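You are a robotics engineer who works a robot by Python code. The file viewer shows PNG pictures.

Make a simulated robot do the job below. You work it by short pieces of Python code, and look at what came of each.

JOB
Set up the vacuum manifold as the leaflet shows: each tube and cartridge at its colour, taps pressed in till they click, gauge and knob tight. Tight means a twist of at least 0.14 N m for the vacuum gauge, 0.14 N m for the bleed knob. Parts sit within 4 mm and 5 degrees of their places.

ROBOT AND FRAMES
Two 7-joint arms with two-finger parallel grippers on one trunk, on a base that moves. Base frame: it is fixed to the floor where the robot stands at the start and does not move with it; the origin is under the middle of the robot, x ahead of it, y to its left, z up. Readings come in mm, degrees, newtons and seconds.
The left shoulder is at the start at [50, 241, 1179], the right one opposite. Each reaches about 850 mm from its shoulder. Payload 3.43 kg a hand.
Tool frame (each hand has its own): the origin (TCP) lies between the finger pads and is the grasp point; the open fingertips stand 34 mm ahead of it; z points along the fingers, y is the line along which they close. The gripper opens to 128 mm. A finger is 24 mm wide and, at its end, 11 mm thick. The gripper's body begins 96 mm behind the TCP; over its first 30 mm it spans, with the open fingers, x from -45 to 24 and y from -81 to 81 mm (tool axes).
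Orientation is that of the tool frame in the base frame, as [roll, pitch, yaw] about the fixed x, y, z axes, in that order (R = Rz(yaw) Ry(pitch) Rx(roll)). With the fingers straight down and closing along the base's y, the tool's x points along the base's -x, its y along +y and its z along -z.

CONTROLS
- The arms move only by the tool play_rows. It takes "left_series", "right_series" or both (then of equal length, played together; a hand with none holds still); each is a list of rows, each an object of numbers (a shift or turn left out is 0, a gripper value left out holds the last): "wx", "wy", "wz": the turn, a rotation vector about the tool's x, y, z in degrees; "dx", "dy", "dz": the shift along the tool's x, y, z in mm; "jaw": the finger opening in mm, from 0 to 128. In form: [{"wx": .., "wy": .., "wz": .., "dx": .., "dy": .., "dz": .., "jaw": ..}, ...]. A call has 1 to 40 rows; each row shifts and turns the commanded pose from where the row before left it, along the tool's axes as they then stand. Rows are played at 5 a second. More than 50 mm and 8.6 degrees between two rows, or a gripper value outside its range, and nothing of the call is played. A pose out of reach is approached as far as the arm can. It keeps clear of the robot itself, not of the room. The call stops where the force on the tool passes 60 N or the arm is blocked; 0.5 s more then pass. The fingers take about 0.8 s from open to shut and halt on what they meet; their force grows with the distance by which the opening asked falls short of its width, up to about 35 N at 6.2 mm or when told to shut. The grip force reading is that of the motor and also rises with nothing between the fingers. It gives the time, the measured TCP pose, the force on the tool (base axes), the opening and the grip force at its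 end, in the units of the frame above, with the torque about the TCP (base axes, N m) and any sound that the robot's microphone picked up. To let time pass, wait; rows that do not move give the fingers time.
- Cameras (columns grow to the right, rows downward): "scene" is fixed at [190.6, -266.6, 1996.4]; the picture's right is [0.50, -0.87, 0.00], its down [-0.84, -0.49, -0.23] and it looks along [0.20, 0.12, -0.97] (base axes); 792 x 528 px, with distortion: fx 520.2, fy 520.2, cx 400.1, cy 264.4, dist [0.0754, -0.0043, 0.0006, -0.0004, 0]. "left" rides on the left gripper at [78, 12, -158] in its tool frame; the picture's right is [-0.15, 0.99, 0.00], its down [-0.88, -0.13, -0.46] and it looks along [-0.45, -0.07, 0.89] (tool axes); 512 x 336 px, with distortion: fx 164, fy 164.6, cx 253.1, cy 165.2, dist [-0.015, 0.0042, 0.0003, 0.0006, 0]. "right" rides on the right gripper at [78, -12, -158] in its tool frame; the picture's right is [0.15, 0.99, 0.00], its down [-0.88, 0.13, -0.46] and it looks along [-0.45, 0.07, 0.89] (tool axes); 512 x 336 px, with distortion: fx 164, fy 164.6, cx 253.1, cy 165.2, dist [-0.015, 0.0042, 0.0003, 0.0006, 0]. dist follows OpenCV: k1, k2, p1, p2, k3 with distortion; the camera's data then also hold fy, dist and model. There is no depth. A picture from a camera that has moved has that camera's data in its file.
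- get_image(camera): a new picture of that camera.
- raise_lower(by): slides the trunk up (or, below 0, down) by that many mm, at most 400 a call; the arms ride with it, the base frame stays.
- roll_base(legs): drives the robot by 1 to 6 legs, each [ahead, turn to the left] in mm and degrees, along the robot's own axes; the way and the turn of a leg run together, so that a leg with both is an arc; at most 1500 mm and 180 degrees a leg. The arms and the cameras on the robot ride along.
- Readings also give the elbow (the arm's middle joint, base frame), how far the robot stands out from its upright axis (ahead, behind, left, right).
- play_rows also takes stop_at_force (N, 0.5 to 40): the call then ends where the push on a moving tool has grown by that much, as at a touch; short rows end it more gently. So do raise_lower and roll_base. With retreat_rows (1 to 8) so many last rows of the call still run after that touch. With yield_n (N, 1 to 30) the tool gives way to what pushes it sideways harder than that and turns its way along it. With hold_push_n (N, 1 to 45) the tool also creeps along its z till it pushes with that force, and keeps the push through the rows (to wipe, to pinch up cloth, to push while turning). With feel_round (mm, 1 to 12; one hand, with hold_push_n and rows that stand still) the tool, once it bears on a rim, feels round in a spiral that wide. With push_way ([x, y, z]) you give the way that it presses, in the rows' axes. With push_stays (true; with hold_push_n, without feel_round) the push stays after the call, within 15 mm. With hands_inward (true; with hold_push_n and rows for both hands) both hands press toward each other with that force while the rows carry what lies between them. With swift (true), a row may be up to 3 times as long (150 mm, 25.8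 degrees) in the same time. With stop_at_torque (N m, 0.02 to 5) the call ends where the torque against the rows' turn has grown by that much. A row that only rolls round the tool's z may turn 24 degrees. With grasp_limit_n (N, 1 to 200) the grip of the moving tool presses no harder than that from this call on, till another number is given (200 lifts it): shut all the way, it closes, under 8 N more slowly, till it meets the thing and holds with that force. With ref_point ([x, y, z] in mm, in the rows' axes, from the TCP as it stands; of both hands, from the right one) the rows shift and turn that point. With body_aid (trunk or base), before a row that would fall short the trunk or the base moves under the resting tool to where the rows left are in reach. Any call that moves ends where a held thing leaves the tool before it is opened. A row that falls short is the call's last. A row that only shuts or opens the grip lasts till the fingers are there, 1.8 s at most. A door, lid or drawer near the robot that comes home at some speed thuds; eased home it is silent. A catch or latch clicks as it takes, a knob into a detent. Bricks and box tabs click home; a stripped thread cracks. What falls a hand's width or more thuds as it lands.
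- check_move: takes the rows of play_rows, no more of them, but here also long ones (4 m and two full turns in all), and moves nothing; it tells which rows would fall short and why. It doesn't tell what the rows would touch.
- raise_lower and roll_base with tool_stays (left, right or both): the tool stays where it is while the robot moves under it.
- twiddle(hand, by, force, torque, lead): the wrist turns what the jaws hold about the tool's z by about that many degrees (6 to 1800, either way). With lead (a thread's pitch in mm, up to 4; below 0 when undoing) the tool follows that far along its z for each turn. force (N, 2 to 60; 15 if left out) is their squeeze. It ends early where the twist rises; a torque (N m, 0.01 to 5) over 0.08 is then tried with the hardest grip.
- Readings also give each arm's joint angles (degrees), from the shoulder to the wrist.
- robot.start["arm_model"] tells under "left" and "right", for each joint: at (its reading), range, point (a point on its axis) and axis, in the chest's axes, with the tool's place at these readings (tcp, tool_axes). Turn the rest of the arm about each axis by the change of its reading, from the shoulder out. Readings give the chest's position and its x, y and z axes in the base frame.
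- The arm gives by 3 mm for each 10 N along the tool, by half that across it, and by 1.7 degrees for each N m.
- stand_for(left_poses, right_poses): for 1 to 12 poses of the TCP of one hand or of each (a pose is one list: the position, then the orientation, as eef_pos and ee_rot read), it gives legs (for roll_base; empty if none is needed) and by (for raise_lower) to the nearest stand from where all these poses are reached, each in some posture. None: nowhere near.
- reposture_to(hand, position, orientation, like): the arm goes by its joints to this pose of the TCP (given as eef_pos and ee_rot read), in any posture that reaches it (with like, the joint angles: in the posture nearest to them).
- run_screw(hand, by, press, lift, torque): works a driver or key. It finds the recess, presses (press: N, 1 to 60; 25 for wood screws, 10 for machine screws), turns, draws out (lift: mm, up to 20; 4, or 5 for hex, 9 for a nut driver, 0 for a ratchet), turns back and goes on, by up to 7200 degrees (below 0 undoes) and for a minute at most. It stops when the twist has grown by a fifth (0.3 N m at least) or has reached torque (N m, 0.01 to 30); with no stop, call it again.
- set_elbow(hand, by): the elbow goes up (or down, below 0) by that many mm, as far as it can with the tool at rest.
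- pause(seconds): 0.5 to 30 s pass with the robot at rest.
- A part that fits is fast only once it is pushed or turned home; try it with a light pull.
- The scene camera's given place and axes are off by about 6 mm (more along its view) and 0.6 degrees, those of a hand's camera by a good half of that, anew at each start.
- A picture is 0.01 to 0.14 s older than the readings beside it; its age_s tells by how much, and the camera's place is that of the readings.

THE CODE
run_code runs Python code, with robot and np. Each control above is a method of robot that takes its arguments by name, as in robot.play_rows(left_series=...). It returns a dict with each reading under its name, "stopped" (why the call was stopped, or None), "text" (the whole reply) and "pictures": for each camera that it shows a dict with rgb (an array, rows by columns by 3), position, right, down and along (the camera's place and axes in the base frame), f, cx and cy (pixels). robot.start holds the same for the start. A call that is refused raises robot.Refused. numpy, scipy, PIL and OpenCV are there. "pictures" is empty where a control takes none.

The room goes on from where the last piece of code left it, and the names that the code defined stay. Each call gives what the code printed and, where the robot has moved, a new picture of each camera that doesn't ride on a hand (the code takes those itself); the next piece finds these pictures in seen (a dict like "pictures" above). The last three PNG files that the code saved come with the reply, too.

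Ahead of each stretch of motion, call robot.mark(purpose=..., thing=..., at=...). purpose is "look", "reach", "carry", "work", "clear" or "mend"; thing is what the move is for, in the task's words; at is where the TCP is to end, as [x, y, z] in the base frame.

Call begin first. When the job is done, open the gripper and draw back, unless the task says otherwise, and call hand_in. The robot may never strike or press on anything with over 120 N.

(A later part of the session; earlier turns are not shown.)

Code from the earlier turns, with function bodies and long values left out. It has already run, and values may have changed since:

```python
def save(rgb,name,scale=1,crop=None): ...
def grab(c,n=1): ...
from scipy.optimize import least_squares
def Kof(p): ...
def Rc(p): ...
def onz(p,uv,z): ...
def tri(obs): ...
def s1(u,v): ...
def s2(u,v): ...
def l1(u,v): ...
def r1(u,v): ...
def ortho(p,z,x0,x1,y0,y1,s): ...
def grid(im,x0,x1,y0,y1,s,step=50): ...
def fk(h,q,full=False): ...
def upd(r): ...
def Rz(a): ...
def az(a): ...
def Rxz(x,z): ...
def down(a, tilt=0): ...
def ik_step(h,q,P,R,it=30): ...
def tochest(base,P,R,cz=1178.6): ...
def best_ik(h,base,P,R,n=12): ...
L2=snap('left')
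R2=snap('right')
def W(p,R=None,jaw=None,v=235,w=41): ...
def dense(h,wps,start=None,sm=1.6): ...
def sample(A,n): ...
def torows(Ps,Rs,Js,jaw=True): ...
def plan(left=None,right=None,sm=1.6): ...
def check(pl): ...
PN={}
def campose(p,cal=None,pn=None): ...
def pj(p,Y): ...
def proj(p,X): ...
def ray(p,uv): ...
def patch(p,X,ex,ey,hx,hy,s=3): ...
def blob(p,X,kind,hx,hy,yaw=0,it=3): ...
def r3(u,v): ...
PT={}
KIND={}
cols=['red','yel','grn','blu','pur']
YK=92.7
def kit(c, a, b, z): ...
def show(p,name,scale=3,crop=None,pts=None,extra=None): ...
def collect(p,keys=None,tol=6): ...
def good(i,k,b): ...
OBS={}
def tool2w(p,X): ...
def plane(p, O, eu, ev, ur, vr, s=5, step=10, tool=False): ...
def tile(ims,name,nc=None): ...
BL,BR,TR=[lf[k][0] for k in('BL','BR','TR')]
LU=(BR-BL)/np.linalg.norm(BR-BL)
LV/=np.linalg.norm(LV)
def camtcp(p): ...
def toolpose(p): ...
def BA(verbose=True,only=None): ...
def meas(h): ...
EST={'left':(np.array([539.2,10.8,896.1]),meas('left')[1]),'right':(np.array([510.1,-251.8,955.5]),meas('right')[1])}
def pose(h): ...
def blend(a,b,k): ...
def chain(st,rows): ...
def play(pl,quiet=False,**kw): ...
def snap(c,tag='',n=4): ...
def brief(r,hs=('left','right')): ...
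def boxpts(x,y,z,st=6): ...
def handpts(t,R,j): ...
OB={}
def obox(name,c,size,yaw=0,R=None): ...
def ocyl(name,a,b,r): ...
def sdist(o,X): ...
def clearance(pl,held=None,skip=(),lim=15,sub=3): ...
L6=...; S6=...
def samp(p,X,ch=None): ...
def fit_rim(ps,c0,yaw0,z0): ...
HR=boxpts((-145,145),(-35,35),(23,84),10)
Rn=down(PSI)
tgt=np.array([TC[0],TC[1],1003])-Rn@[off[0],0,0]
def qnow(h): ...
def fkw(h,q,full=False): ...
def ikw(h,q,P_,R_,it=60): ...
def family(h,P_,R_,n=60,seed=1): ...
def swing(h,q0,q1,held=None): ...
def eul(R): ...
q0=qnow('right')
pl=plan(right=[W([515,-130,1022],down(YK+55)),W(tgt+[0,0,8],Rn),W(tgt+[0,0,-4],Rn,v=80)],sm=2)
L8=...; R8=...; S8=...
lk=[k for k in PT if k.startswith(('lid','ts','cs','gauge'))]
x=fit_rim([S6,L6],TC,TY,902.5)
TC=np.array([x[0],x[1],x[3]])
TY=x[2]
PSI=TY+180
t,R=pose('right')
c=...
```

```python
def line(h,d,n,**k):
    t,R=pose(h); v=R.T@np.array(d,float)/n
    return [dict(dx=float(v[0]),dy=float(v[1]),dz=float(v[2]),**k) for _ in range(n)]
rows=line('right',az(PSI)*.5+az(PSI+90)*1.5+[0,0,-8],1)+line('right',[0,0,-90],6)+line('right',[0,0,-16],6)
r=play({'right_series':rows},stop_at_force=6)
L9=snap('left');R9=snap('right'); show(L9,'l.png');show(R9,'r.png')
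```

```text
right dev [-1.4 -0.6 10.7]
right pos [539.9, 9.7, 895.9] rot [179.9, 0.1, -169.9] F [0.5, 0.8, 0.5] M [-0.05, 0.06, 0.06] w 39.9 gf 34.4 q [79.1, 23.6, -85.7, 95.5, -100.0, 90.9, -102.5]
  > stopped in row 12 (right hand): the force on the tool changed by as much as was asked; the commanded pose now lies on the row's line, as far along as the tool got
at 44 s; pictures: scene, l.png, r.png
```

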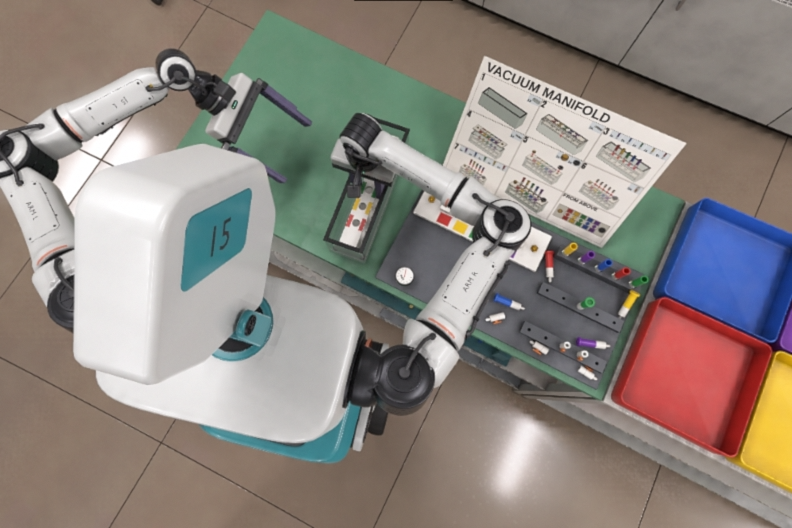

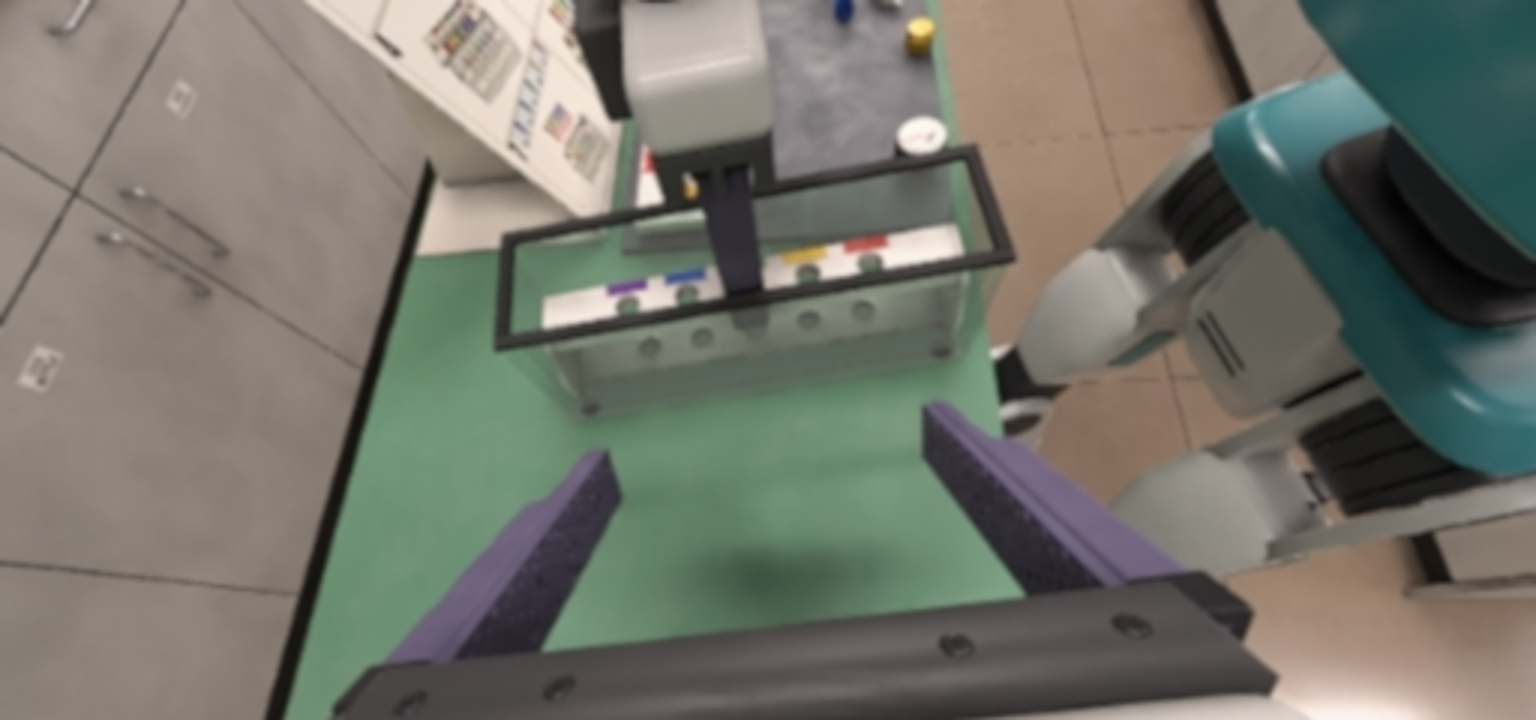

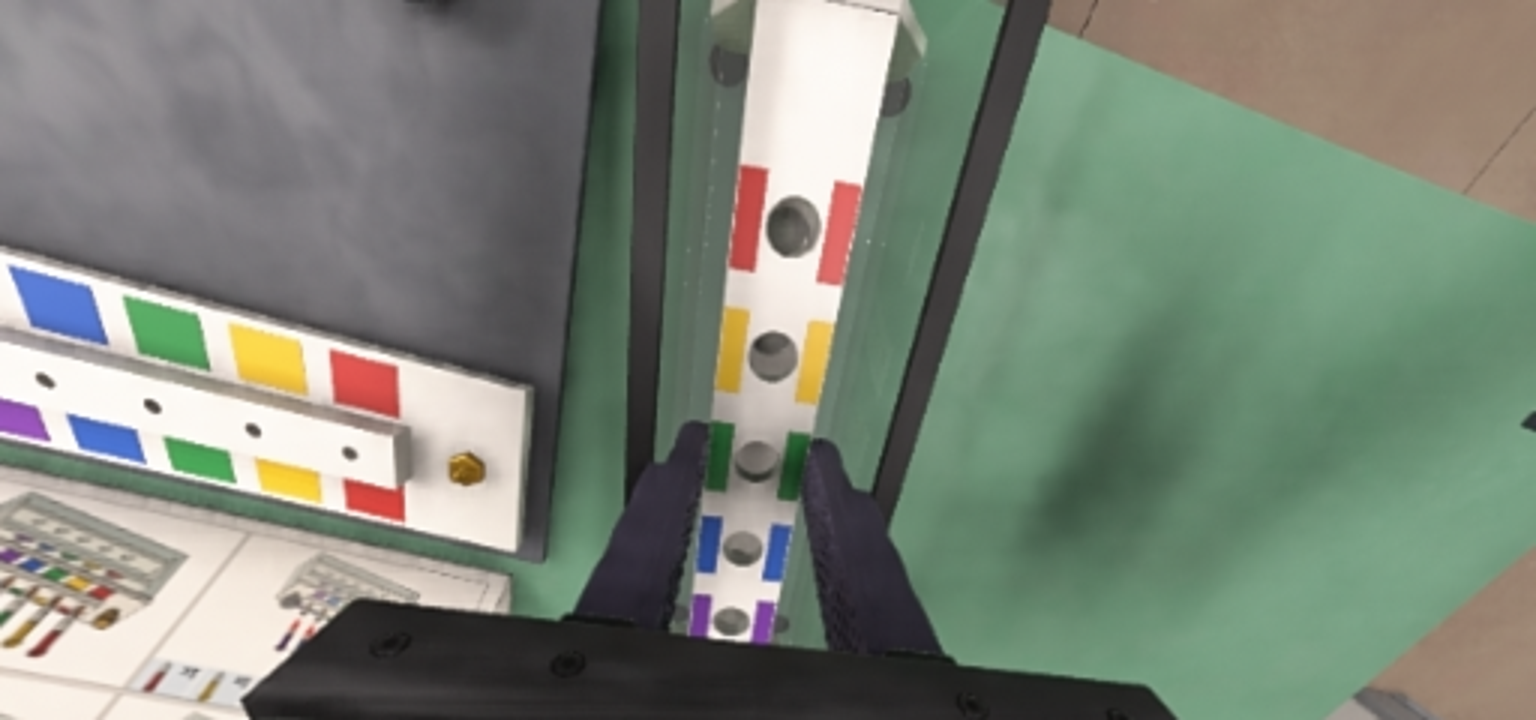

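```python
TUB={}
for i,c in enumerate(['yel','pur','blu','red','grn']):
    X=kit((647,-451),-40*i,0,895); bs=[]
    for p in (S8,R2,L2):
        b=blob(p,X,'dark',8,8,YK)
        if b is not None and not b['touch']: bs.append((p,b['uv']))
    TUB[c]=X
    if len(bs)>1: print(c,len(bs),*tri(bs))
    else: print(c,[onz(p,uv,895) for p,uv in bs])
tile([plane(p,[0,0,895],[0,-1,0],[1,0,0],(430,640),(620,680),5,10) for p in (S8,R2,L2)],'a.png',1)
robot.mark(purpose='clear',thing='rack',at=[541,10,950])
r=play({'right_series':[dict(jaw=47)]},quiet=True)
t,R=pose('right')
robot.mark(purpose='reach',thing='purple tube',at=[649,-491,914])
pl=plan(right=[W(t+[0,0,62],R,v=150),W([590,-220,985],down(140),jaw=40),W([647,-480,960],down(YK)),W([648,-491,945],down(YK),v=100)],sm=2)
o=clearance(pl,skip=['tank']); c=check(pl)
```

```text
yel 2 [ 642.  -449.9  893.5] [array([ 0., -0.]), array([-0., -0.])]
pur 3 [ 644.6 -490.4  892.5] [array([-0.1,  0.1]), array([ 0. , -0.1]), array([-0. ,  0.2])]
blu 3 [ 646.9 -530.5  892.2] [array([0.1, 0. ]), array([0.2, 0. ]), array([-0.1, -0. ])]
red 3 [ 648.2 -570.3  892.7] [array([-0. ,  0.1]), array([ 0.1, -0.1]), array([-0. ,  0.2])]
grn 3 [ 650.1 -610.   892.7] [array([-0. ,  0.1]), array([ 0.1, -0.1]), array([-0. ,  0.1])]
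clear: {}
check: 17 rows; every row is in reach
at 44 s; pictures: scene, a.png
```

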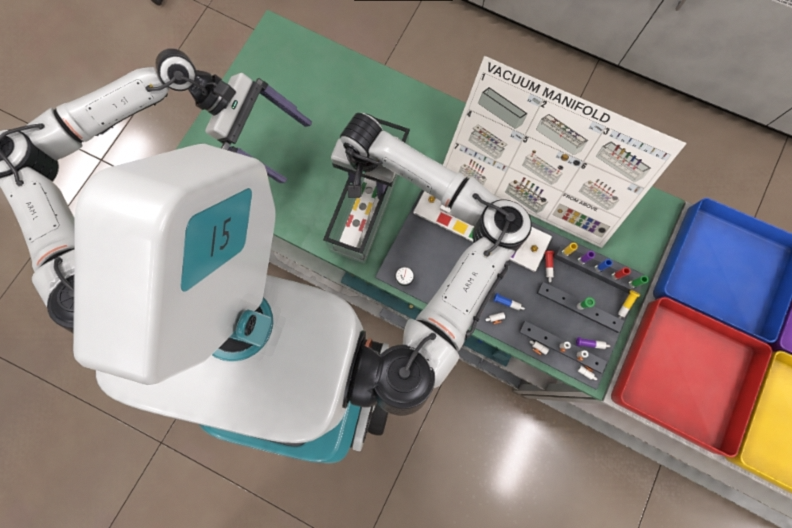

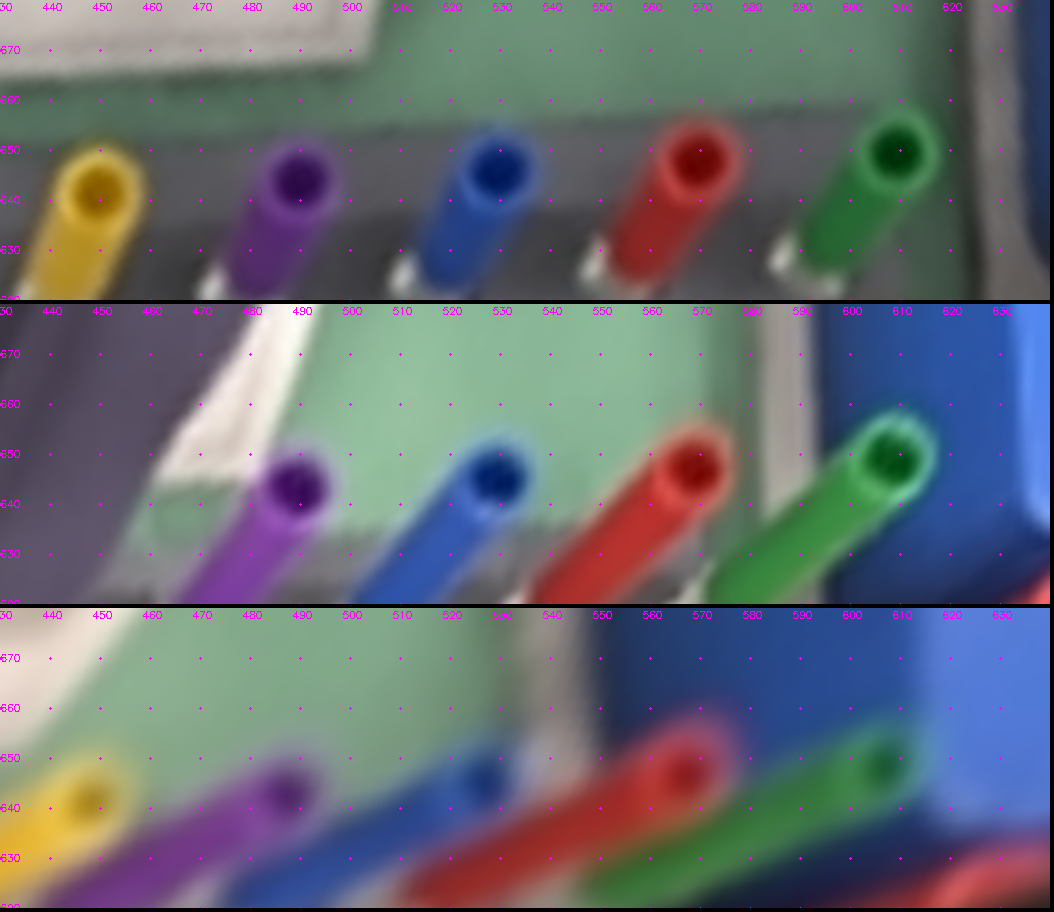

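```python
TUB={'yel':[642.5,-450.3,892.6],'pur':[644.6,-490.4,892.6],'blu':[646.6,-530.4,892.6],'red':[648.3,-570.3,892.6],'grn':[650.1,-610.1,892.6]}
TUB={k:np.array(v) for k,v in TUB.items()}
for c,X in TUB.items():
    ocyl('t'+c,X-[0,0,80],X,8.5); PT['tube'+c]=X.copy(); KIND['tube'+c]=('dark',7,7)
def tk(a,b,z): return np.array([TC[0],TC[1],z])+az(PSI)*a+az(PSI-90)*b   # a toward red end, b toward the back
OB.pop('tank')
for nm,a,b,sx,sy in(('wF',0,-41,312,8),('wB',0,41,312,8),('wR',152,0,8,90),('wP',-152,0,8,90)): obox(nm,tk(a,b,851),[sx,sy,103],PSI)
obox('rack',tk(0,0,842),[290,40,61],PSI)
pl=plan(right=[W(t+[0,0,66],R,v=150),W([590,-220,985],down(140),jaw=40),W(TUB['pur']+[-1,8,66],down(YK)),W(TUB['pur']+[0,0,50],down(YK),v=100)],sm=2)
o=clearance(pl); r=play(pl)
S10=snap('scene');L10=snap('left');R10=snap('right'); show(R10,'r.png')
tile([plane(R10,BL,LU,LV,(140,423),(0,230),5,100)],'b.png')
```

```text
clear: {('right', 'wF'): (-0.7, 3), ('right', 'wB'): (3.4, 2), ('right', 'rack'): (2.6, 1)}
right dev [ 0.9 -2.2 -1.5]
right pos [645.5, -492.6, 941.1] rot [-179.8, 0.0, 92.7] F [0.2, -0.1, -0.1] M [0.03, 0.0, -0.02] w 40.8 gf 0.0 q [74.7, 81.5, -73.4, 79.0, -92.4, 91.2, -79.3]
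at 48 s; pictures: scene, r.png, b.png
```

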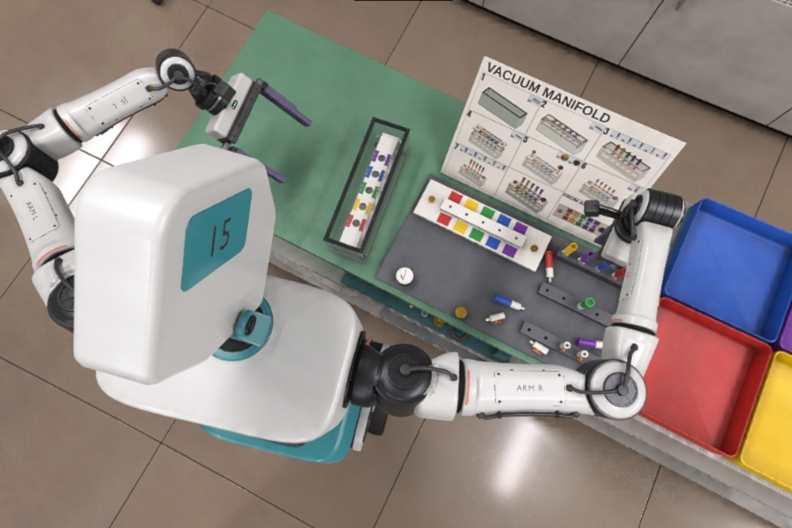

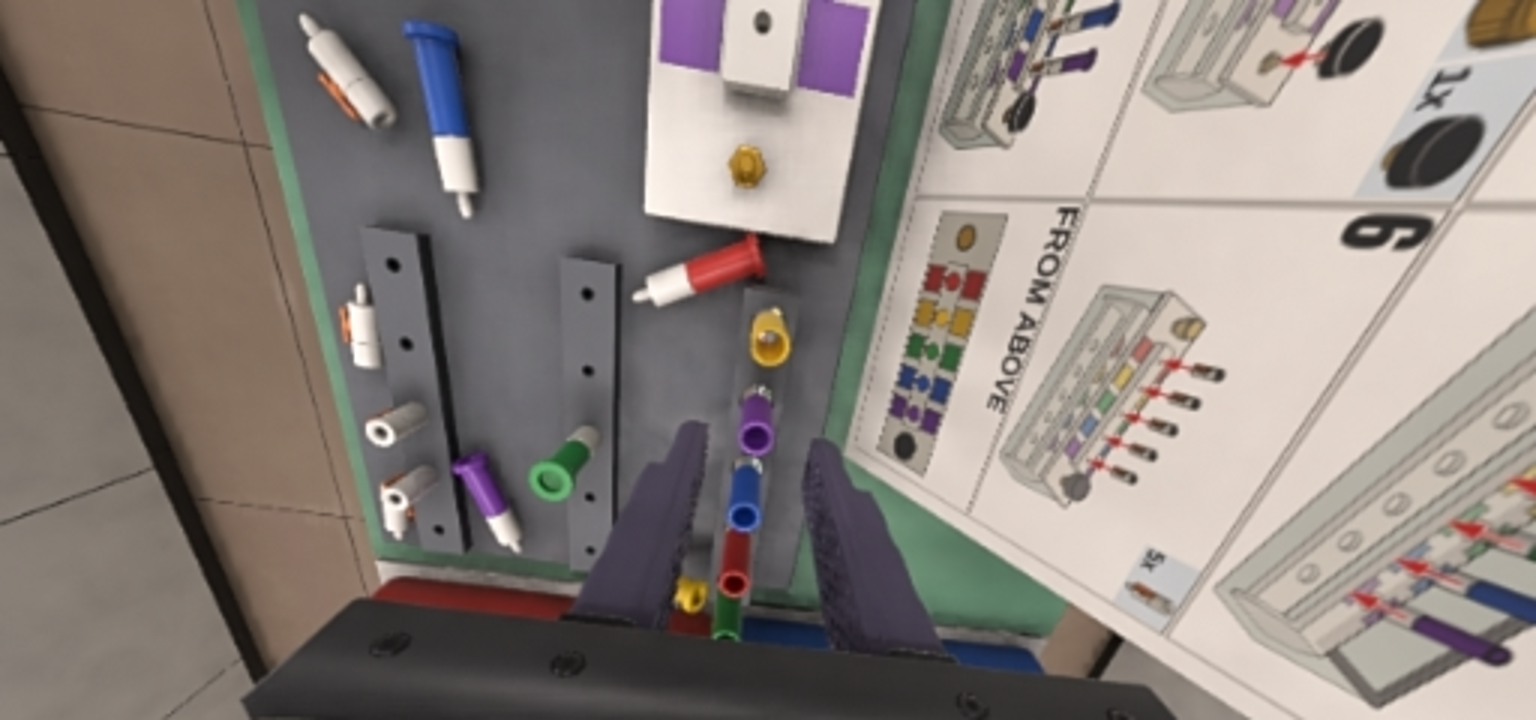

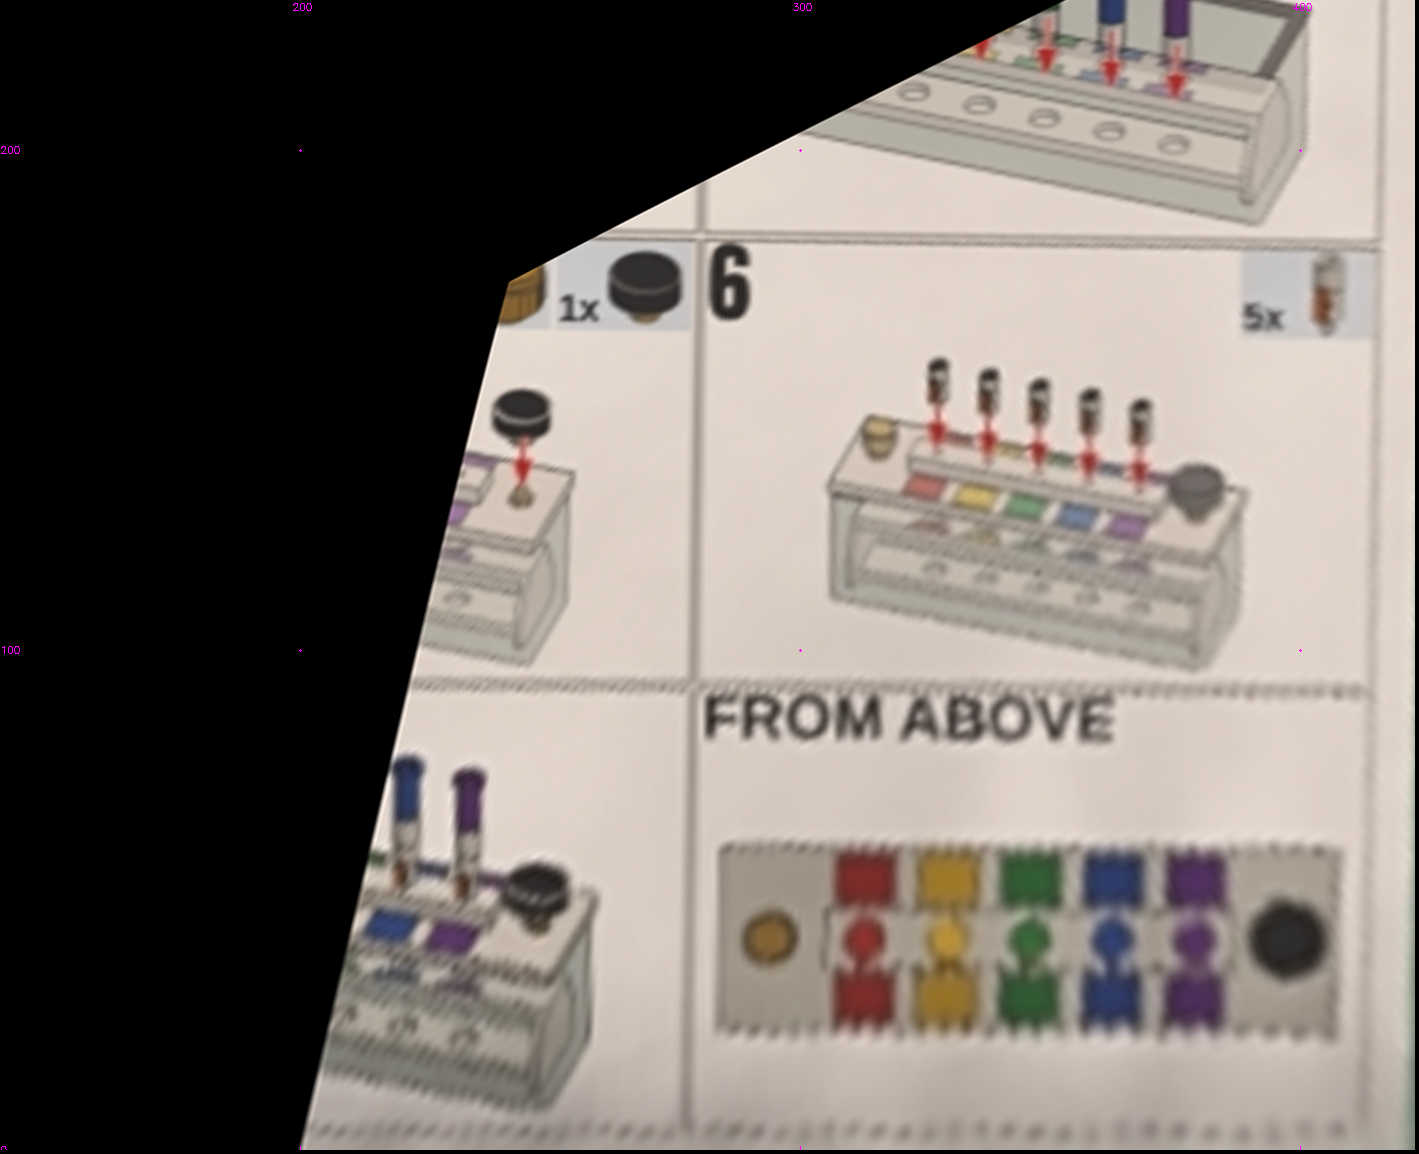

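```python
lk=[k for k in PT if k.startswith(('lid','ts','cs','gauge','tube'))]
for p in (R9,R10,S8,S10,R2,L2): print(p['id'],collect(p,lk if p['id'] in (R9['id'],R10['id']) else [k for k in lk if k.startswith('tube')],tol=3))
OBS={k:v for k,v in OBS.items() if not(k[1].startswith('tube') and (k[0]==S10['id'] or k[1]=='tubeyel' and k[0]==R10['id']))}
for i,c in enumerate(cols):
    for s,b_ in(('F',-15.3),('B',15.3)):
        PT['rackN'+s+c]=tk((2-i)*42,b_,872.5); KIND['rackN'+s+c]=('sat',9,21)
_good=good
def good(i,k,b):
    if k.startswith('rackN'): return b['area']>195
    return _good(i,k,b)
def collect(p,keys=None,tol=6):
    got=[]
    for k in (keys or PT):
        if k not in KIND: continue
        uv=proj(p,PT[k])[0]; o,R=campose(p)
        if (PT[k]-o)@R[:,2]<20 or not(6<uv[0]<p['rgb'].shape[1]-6 and 6<uv[1]<p['rgb'].shape[0]-6): continue
        kd,hx,hy=KIND[k]; b=blob(p,PT[k],kd,hx,hy,PSI+90 if k.startswith(('rackN','lN')) else YK)
        if b is None or b['touch'] or b['con']<18 or np.linalg.norm(b['X']-PT[k])>tol: continue
        OBS[(p['id'],k)]=b; got.append(k)
    return got
rn=[k for k in PT if k.startswith('rackN')]
for p in (R9,S10,L10): print(collect(p,rn,tol=4))
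sd=BA()
print('rim',np.round(fit_rim([S10,L10],TC,TY,902.5),2).tolist(),np.round(fit_rim([S6,L6],TC,TY,902.5),2).tolist())
def tki(X): v=np.array(X)-[TC[0],TC[1],0]; return np.array([v@az(PSI),v@az(PSI-90),v[2]])
for k in rn:
    if k in sd: print(k,tki(PT[k]))
for c in TUB: print(c,PT['tube'+c])
print(EST['right'][0],tool2w(R10,[0,0,0]))
tile([show(R10,None,8,(225,90,285,220)),plane(R2,TUB['pur']*[1,1,0],[0,-1,0],[0,0,1],(-30,110),(800,905),6),],'a.png')
```

```text
21 ['lidFred', 'lidHred', 'lidFyel', 'lidHyel', 'lidFgrn', 'lidHgrn', 'lidFblu', 'lidHblu']
24 ['ts0', 'cs0', 'ts1', 'cs1', 'cs3', 'lidHpur', 'ts4', 'cs4', 'tubeyel', 'tubepur', 'tubeblu', 'tubered', 'tubegrn']
17 ['tubeyel', 'tubepur', 'tubeblu', 'tubered', 'tubegrn']
22 ['tubeyel', 'tubepur']
8 ['tubepur', 'tubeblu', 'tubered', 'tubegrn']
7 ['tubeyel', 'tubepur', 'tubeblu', 'tubered', 'tubegrn']
['rackNFred', 'rackNBred', 'rackNFyel', 'rackNByel', 'rackNFgrn', 'rackNFblu', 'rackNBblu']
['rackNFred', 'rackNBred', 'rackNFyel', 'rackNByel', 'rackNBgrn', 'rackNFblu', 'rackNBblu', 'rackNFpur']
['rackNFgrn']
scene [-1.74, -5.27, -5.11, 0.05, 0.23, 0.07] +- [2.89, 2.16, 1.61, 0.14, 0.1, 0.06]
left [-0.63, -1.84, -1.2, 0.03, -0.06, -0.02] +- [0.66, 0.55, 1.12, 0.07, 0.06, 0.06]
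right [0.34, 1.61, 1.38, -0.12, 0.11, 0.01] +- [0.44, 0.41, 1.12, 0.06, 0.05, 0.06]
{0: 0.08, 2: 0.15, 5: 0.12, 8: 0.08, 11: 0.06, 1: 0.11, 4: 0.09, 7: 0.13, 10: 0.11, 13: 0.1, 16: 0.1, 15: 0.1, 19: 0.04, 21: 0.07, 24: 0.06, 17: 0.06, 22: 0.15}
rim [541.14, 10.46, 10.28, 902.09] [540.97, 10.73, 10.27, 902.47]
rackNFred [ 85.1 -15.8 867.2]
rackNBred [ 85.3  14.6 866.9]
rackNFyel [ 42.2 -15.8 863.9]
rackNByel [ 41.1  15.6 859.7]
yel [ 641.7 -449.5  893.7]
pur [ 644.3 -489.9  892.8]
blu [ 646.3 -529.9  892.8]
red [ 648.2 -569.9  892.9]
grn [ 649.9 -609.4  892.8]
[ 645.  -491.3  941.8] [ 645.4 -492.3  940.9]
at 48 s; pictures: a.png
```

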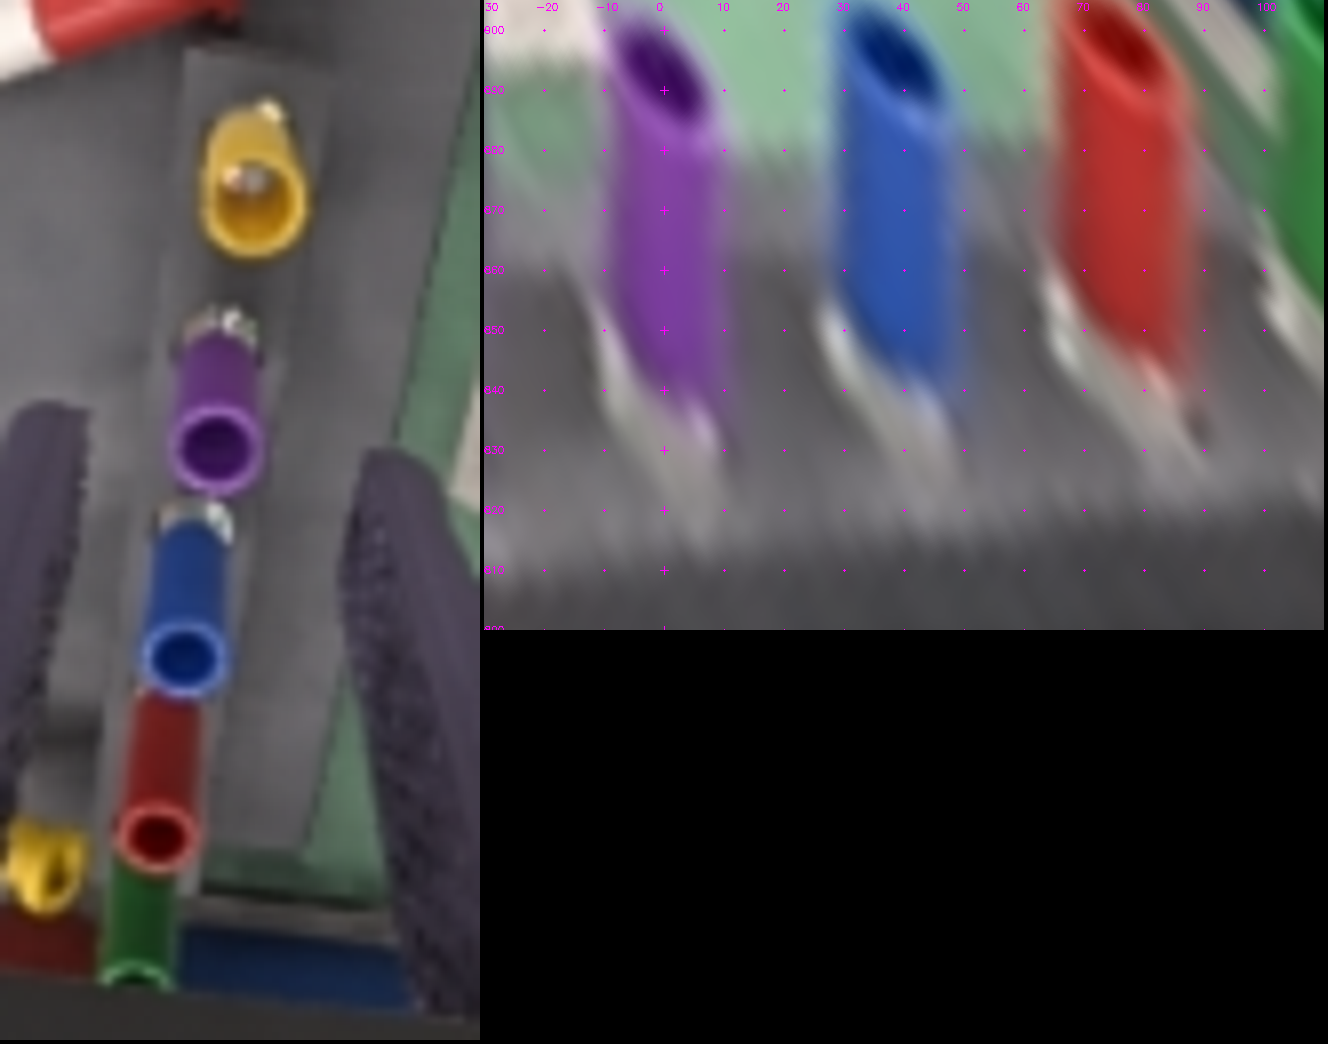

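```python
for k in rn: KIND.pop(k)
OBS={k:v for k,v in OBS.items() if not k[1].startswith('rackN') or False}
def rackpose(p,z=872.3,use=cols):
    A=[];B=[]
    for i,c in enumerate(cols):
        if c not in use: continue
        for b_ in(-15.3,15.3):
            X=tk((2-i)*42,b_,z); b=blob(p,X,'sat',21,9,PSI)
            if b and not b['touch'] and b['area']>195 and np.linalg.norm(b['X']-X)<4: A.append([(2-i)*42,b_]);B.append(tki(b['X'])[:2]-[(2-i)*42,b_])
    return np.c_[np.array(A),np.array(B)]
print(rackpose(R9)); print(rackpose(S10))
def cylpts(r,z0,z1,x=0,y=0): 
    a=np.radians(np.arange(0,360,30)); return np.array([[x+r*np.cos(k),y+r*np.sin(k),z] for z in np.linspace(z0,z1,int(abs(z1-z0)/5)+2) for k in a])
def go(left=None,right=None,held=None,skip=(),mind=3,sm=1.6,post=None,quiet=False,**kw):
    pl=plan(left=left,right=right,sm=sm)
    o=clearance(pl,held=held,skip=skip)
    bad={k:v for k,v in o.items() if v[0]<(12 if k=='hands' else mind)}
    if bad: raise RuntimeError('not clear %s'%bad)
    c=check(pl)
    if 'every row' not in c['text']: raise RuntimeError('reach')
    if post:
        for k in pl: pl[k]=pl[k]+[dict(x) if k.startswith(post[0]) else {} for x in post[1]]
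    return play(pl,quiet=quiet,**kw)
HT=cylpts(8,20,103)
def grip_tube(c):
    X=PT['tube'+c]; robot.mark(purpose='reach',thing=NAME[c]+' tube',at=(X+[0,0,18]).tolist())
    r=go(right=[W([X[0],X[1],925],down(YK),jaw=30,v=120),W([X[0],X[1],910.5],down(YK),v=90)],post=('right',[dict(jaw=0)]),grasp_limit_n=18)
    return r
NAME=dict(red='red',yel='yellow',grn='green',blu='blue',pur='purple')
r=grip_tube('pur')
```

```text
[[ 84.  -15.3   1.1  -0.2]
 [ 84.   15.3   1.1  -1.4]
 [ 42.  -15.3   1.8  -0.3]
 [ 42.   15.3   1.6  -1.4]]
[[ 84.  -15.3   2.2  -1.9]
 [ 84.   15.3   2.7  -2.3]
 [ 42.  -15.3   2.9  -1.9]
 [ 42.   15.3   3.   -2.3]
 [  0.   15.3   3.1  -1.4]
 [-42.   15.3   3.   -1.8]
 [-84.   15.3   3.4  -2.1]]
clear: {('right', 'tpur'): (6.3, 4)}
check: 4 rows; every row is in reach
right dev [ 1.6 -0.2  0.7]
right pos [645.9, -490.1, 911.2] rot [-180.0, -0.2, 92.7] F [-1.3, -0.7, -0.4] M [-0.05, 0.03, -0.01] w 15.0 gf 16.5 q [71.2, 81.3, -74.9, 79.0, -91.9, 86.0, -79.0]
at 51 s; pictures: scene
```

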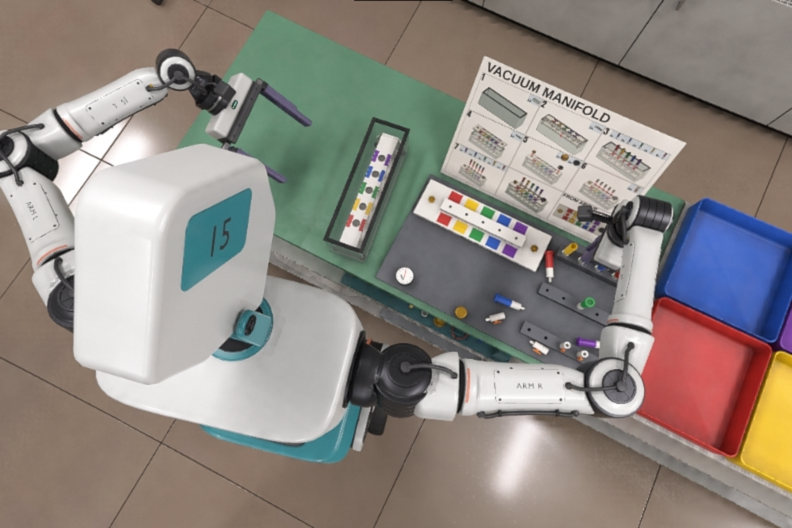

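```python
RO=np.array([1.5,-1.0])
def rhole(c,z): return tk((2-cols.index(c))*42+RO[0],RO[1],z)
def carry_tube(c,zend=990):
    t,R=pose('right'); OB.pop('t'+c,None); H_=rhole(c,zend)
    robot.mark(purpose='carry',thing=NAME[c]+' tube',at=[H_[0],H_[1],915])
    mid=(t+H_)/2
    return go(right=[W(t+[0,0,50],R,v=120),W(t+[-4,4,112],R),W([mid[0],mid[1],1035],down((YK+PSI)/2)),W(H_+[0,0,38],down(PSI)),W(H_,down(PSI),v=120)],held={'right':HT},skip=['us','mat','table'],sm=1.8,mind=6)
r=carry_tube('pur')
S11=snap('scene');L11=snap('left');R11=snap('right')
tile([show(R11,None,5,(190,30,330,215)),show(L11,None,5,(140,0,320,150))],'a.png')
```

```text
clear: {('right', 'rack'): (14.5, 19)}
check: 19 rows; every row is in reach
right dev [-0.5  0.  -0.5]
right pos [621.9, 24.4, 989.5] rot [-179.9, 0.1, -169.5] F [-0.2, 0.3, 0.6] M [0.01, -0.01, 0.02] w 15.0 gf 17.0 q [90.0, 16.8, -81.9, 73.3, -92.4, 97.9, -117.9]
at 55 s; pictures: scene, a.png
```

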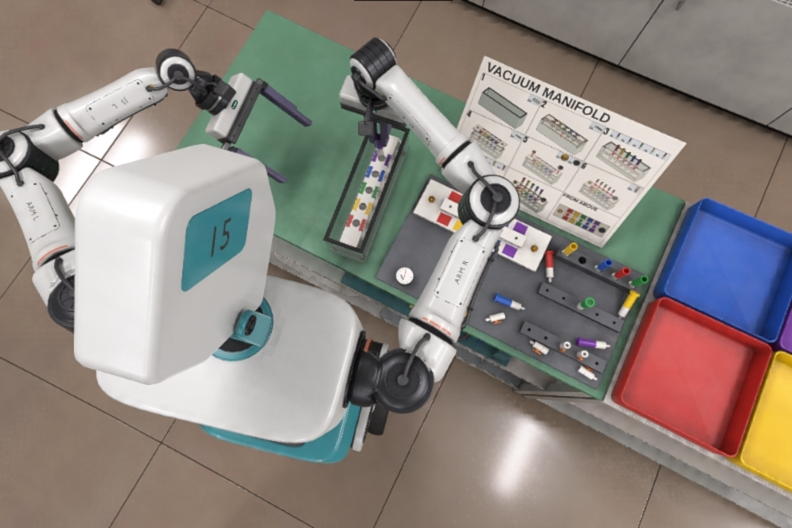

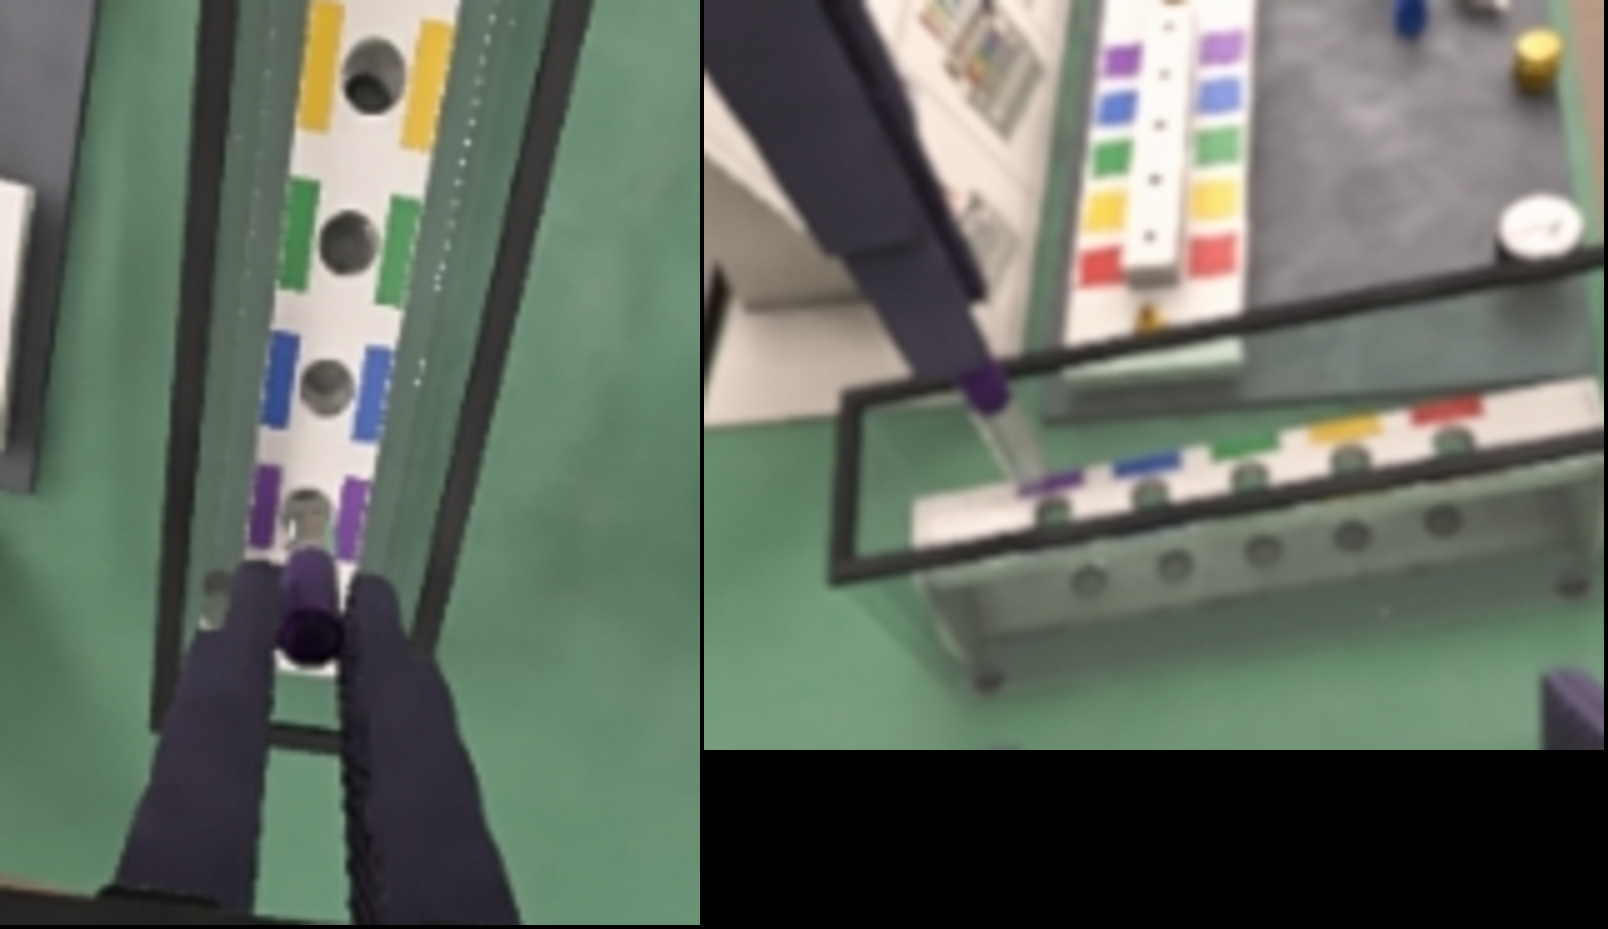

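```python
print(collect(R11,[k for k in lk if k.startswith('lid')],tol=3))
def refine(p,keys):
    # pose of one picture from known fixed features
    got=[k for k in collect(p,keys,tol=3) if good(p['id'],k,OBS[(p['id'],k)])]
    if not got: return 0
    X=np.array([PT[k] for k in got]); uv=np.array([OBS[(p['id'],k)]['uv'] for k in got]); sg=np.array([.3 if k.startswith('lidF') else .15 for k in got])[:,None]
    def f(x):
        o,R=campose(p,None,x); return np.r_[((pj(p,(X-o)@R)-uv)/sg).ravel(),x/np.r_[[.55]*3,[.07]*3]]
    PN[p['id']]=least_squares(f,np.zeros(6),loss='soft_l1',f_scale=2).x; return len(got)
print(refine(R11,[k for k in lk if k.startswith('lid')]),PN[R11['id']])
t=tool2w(R11,[0,0,0]); print('tcp in tank',tki(t),'EST',tki(EST['right'][0]))
a0=tki(t)
ims=[plane(R11,tk(0,0,871.5),az(PSI+180),az(PSI-90),(-70,110),(-50,50),7),
     plane(L11,tk(0,a0[1],0),az(PSI+180),[0,0,1],(40,130),(850,980),5),]
ims[1]=np.hstack([ims[1],plane(R11,[0,0,0],[0,1,0],[0,0,1],(-30,30),(0,130),5,tool=True)])
tile(ims,'a.png',1)
print(rackpose(R11,871.5))
```

```text
['lidFred', 'lidHred', 'lidFyel', 'lidHyel', 'lidFgrn', 'lidHgrn', 'lidFblu', 'lidHblu', 'lidFpur', 'lidHpur']
10 [-0.4  0.6  0.4 -0.1  0.  -0. ]
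tcp in tank [-81.9   0.8 989.9] EST [-82.3  -0.3 989.7]
[[ 42.  -15.3   0.3  -0.5]
 [ 42.   15.3   0.3  -1.6]
 [-42.   15.3   1.5  -1.6]]
at 55 s; pictures: a.png
```

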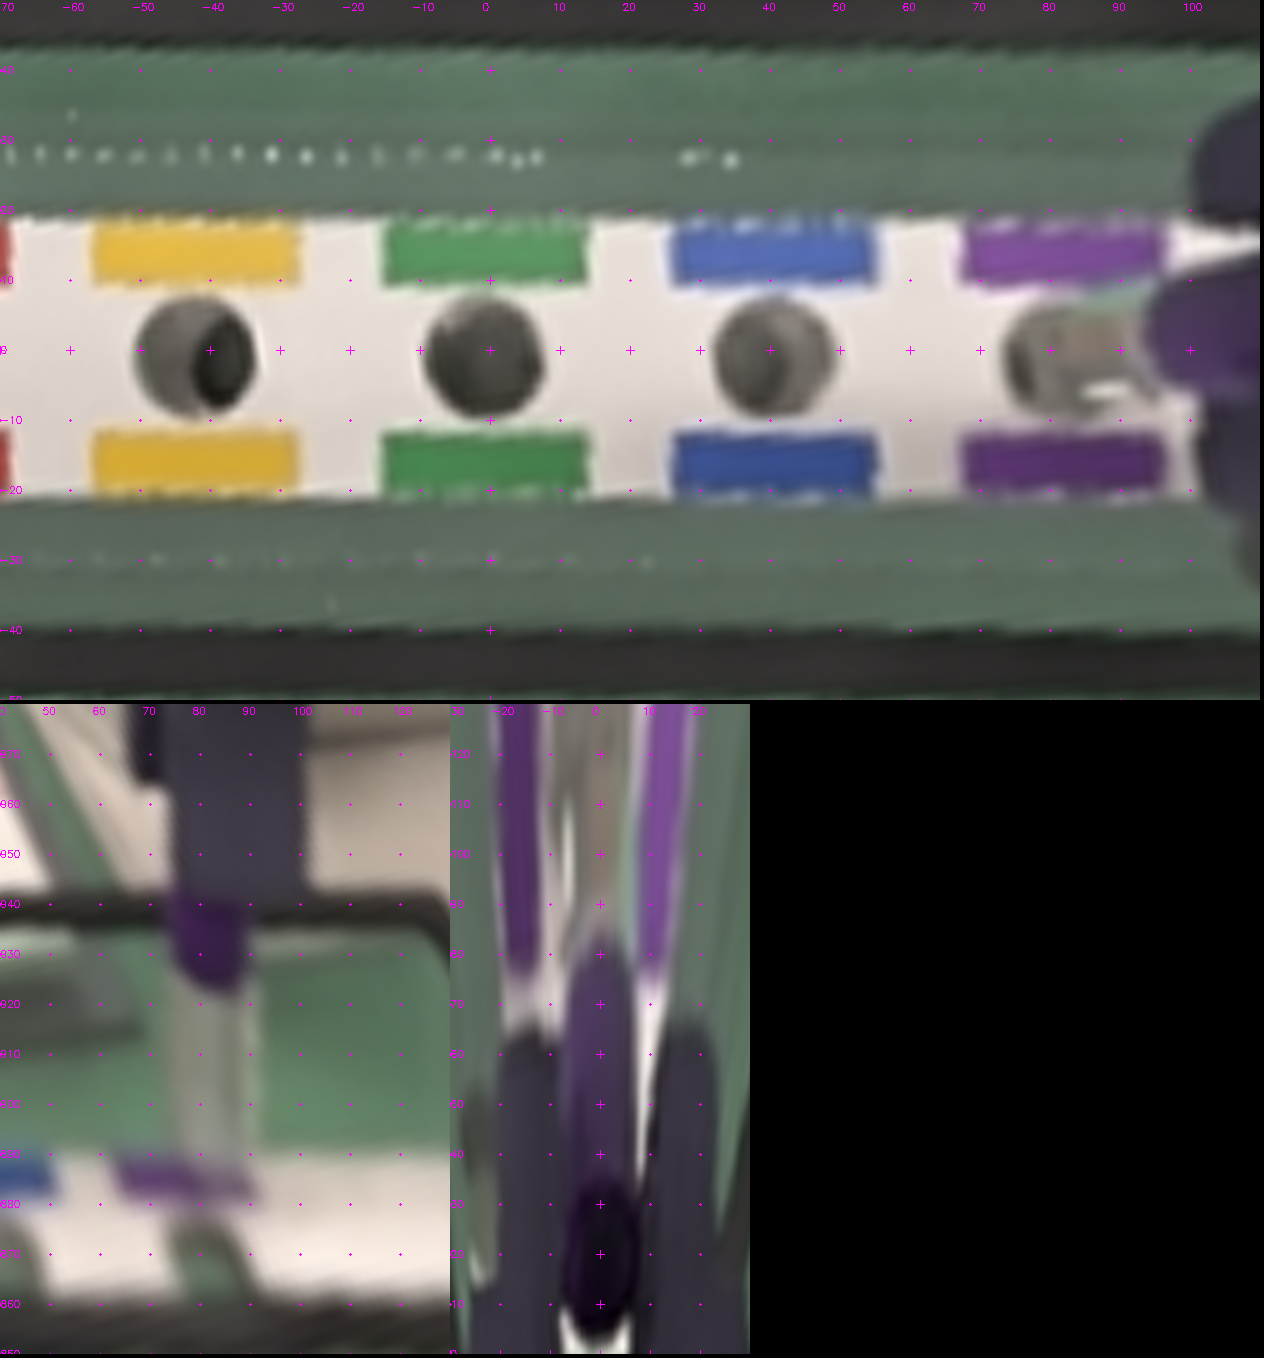

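```python
RO=np.array([0.9,-0.9]); obox('rack',tk(0.9,-.9,837.5),[290,40,61],PSI)
rows=line('right',az(PSI+90)*1.5+[0,0,-8],1)+line('right',[0,0,-64],5)+line('right',[0,0,-14],5)
r=play({'right_series':rows},stop_at_force=4)
L12=snap('left');R12=snap('right')
tile([show(R12,None,5,(190,30,330,215)),show(L12,None,5,(140,0,320,150))],'a.png')
```

```text
right dev [ 0.3  1.6 10.3]
right pos [622.7, 25.2, 914.0] rot [-179.8, 0.1, -169.5] F [-0.7, 0.6, 0.9] M [-0.01, 0.05, 0.01] w 15.0 gf 15.8 q [83.3, 17.2, -85.5, 73.4, -97.0, 90.7, -118.3]
  > stopped in row 9 (right hand): the force on the tool changed by as much as was asked; the commanded pose now lies on the row's line, as far along as the tool got
at 59 s; pictures: scene, a.png
```

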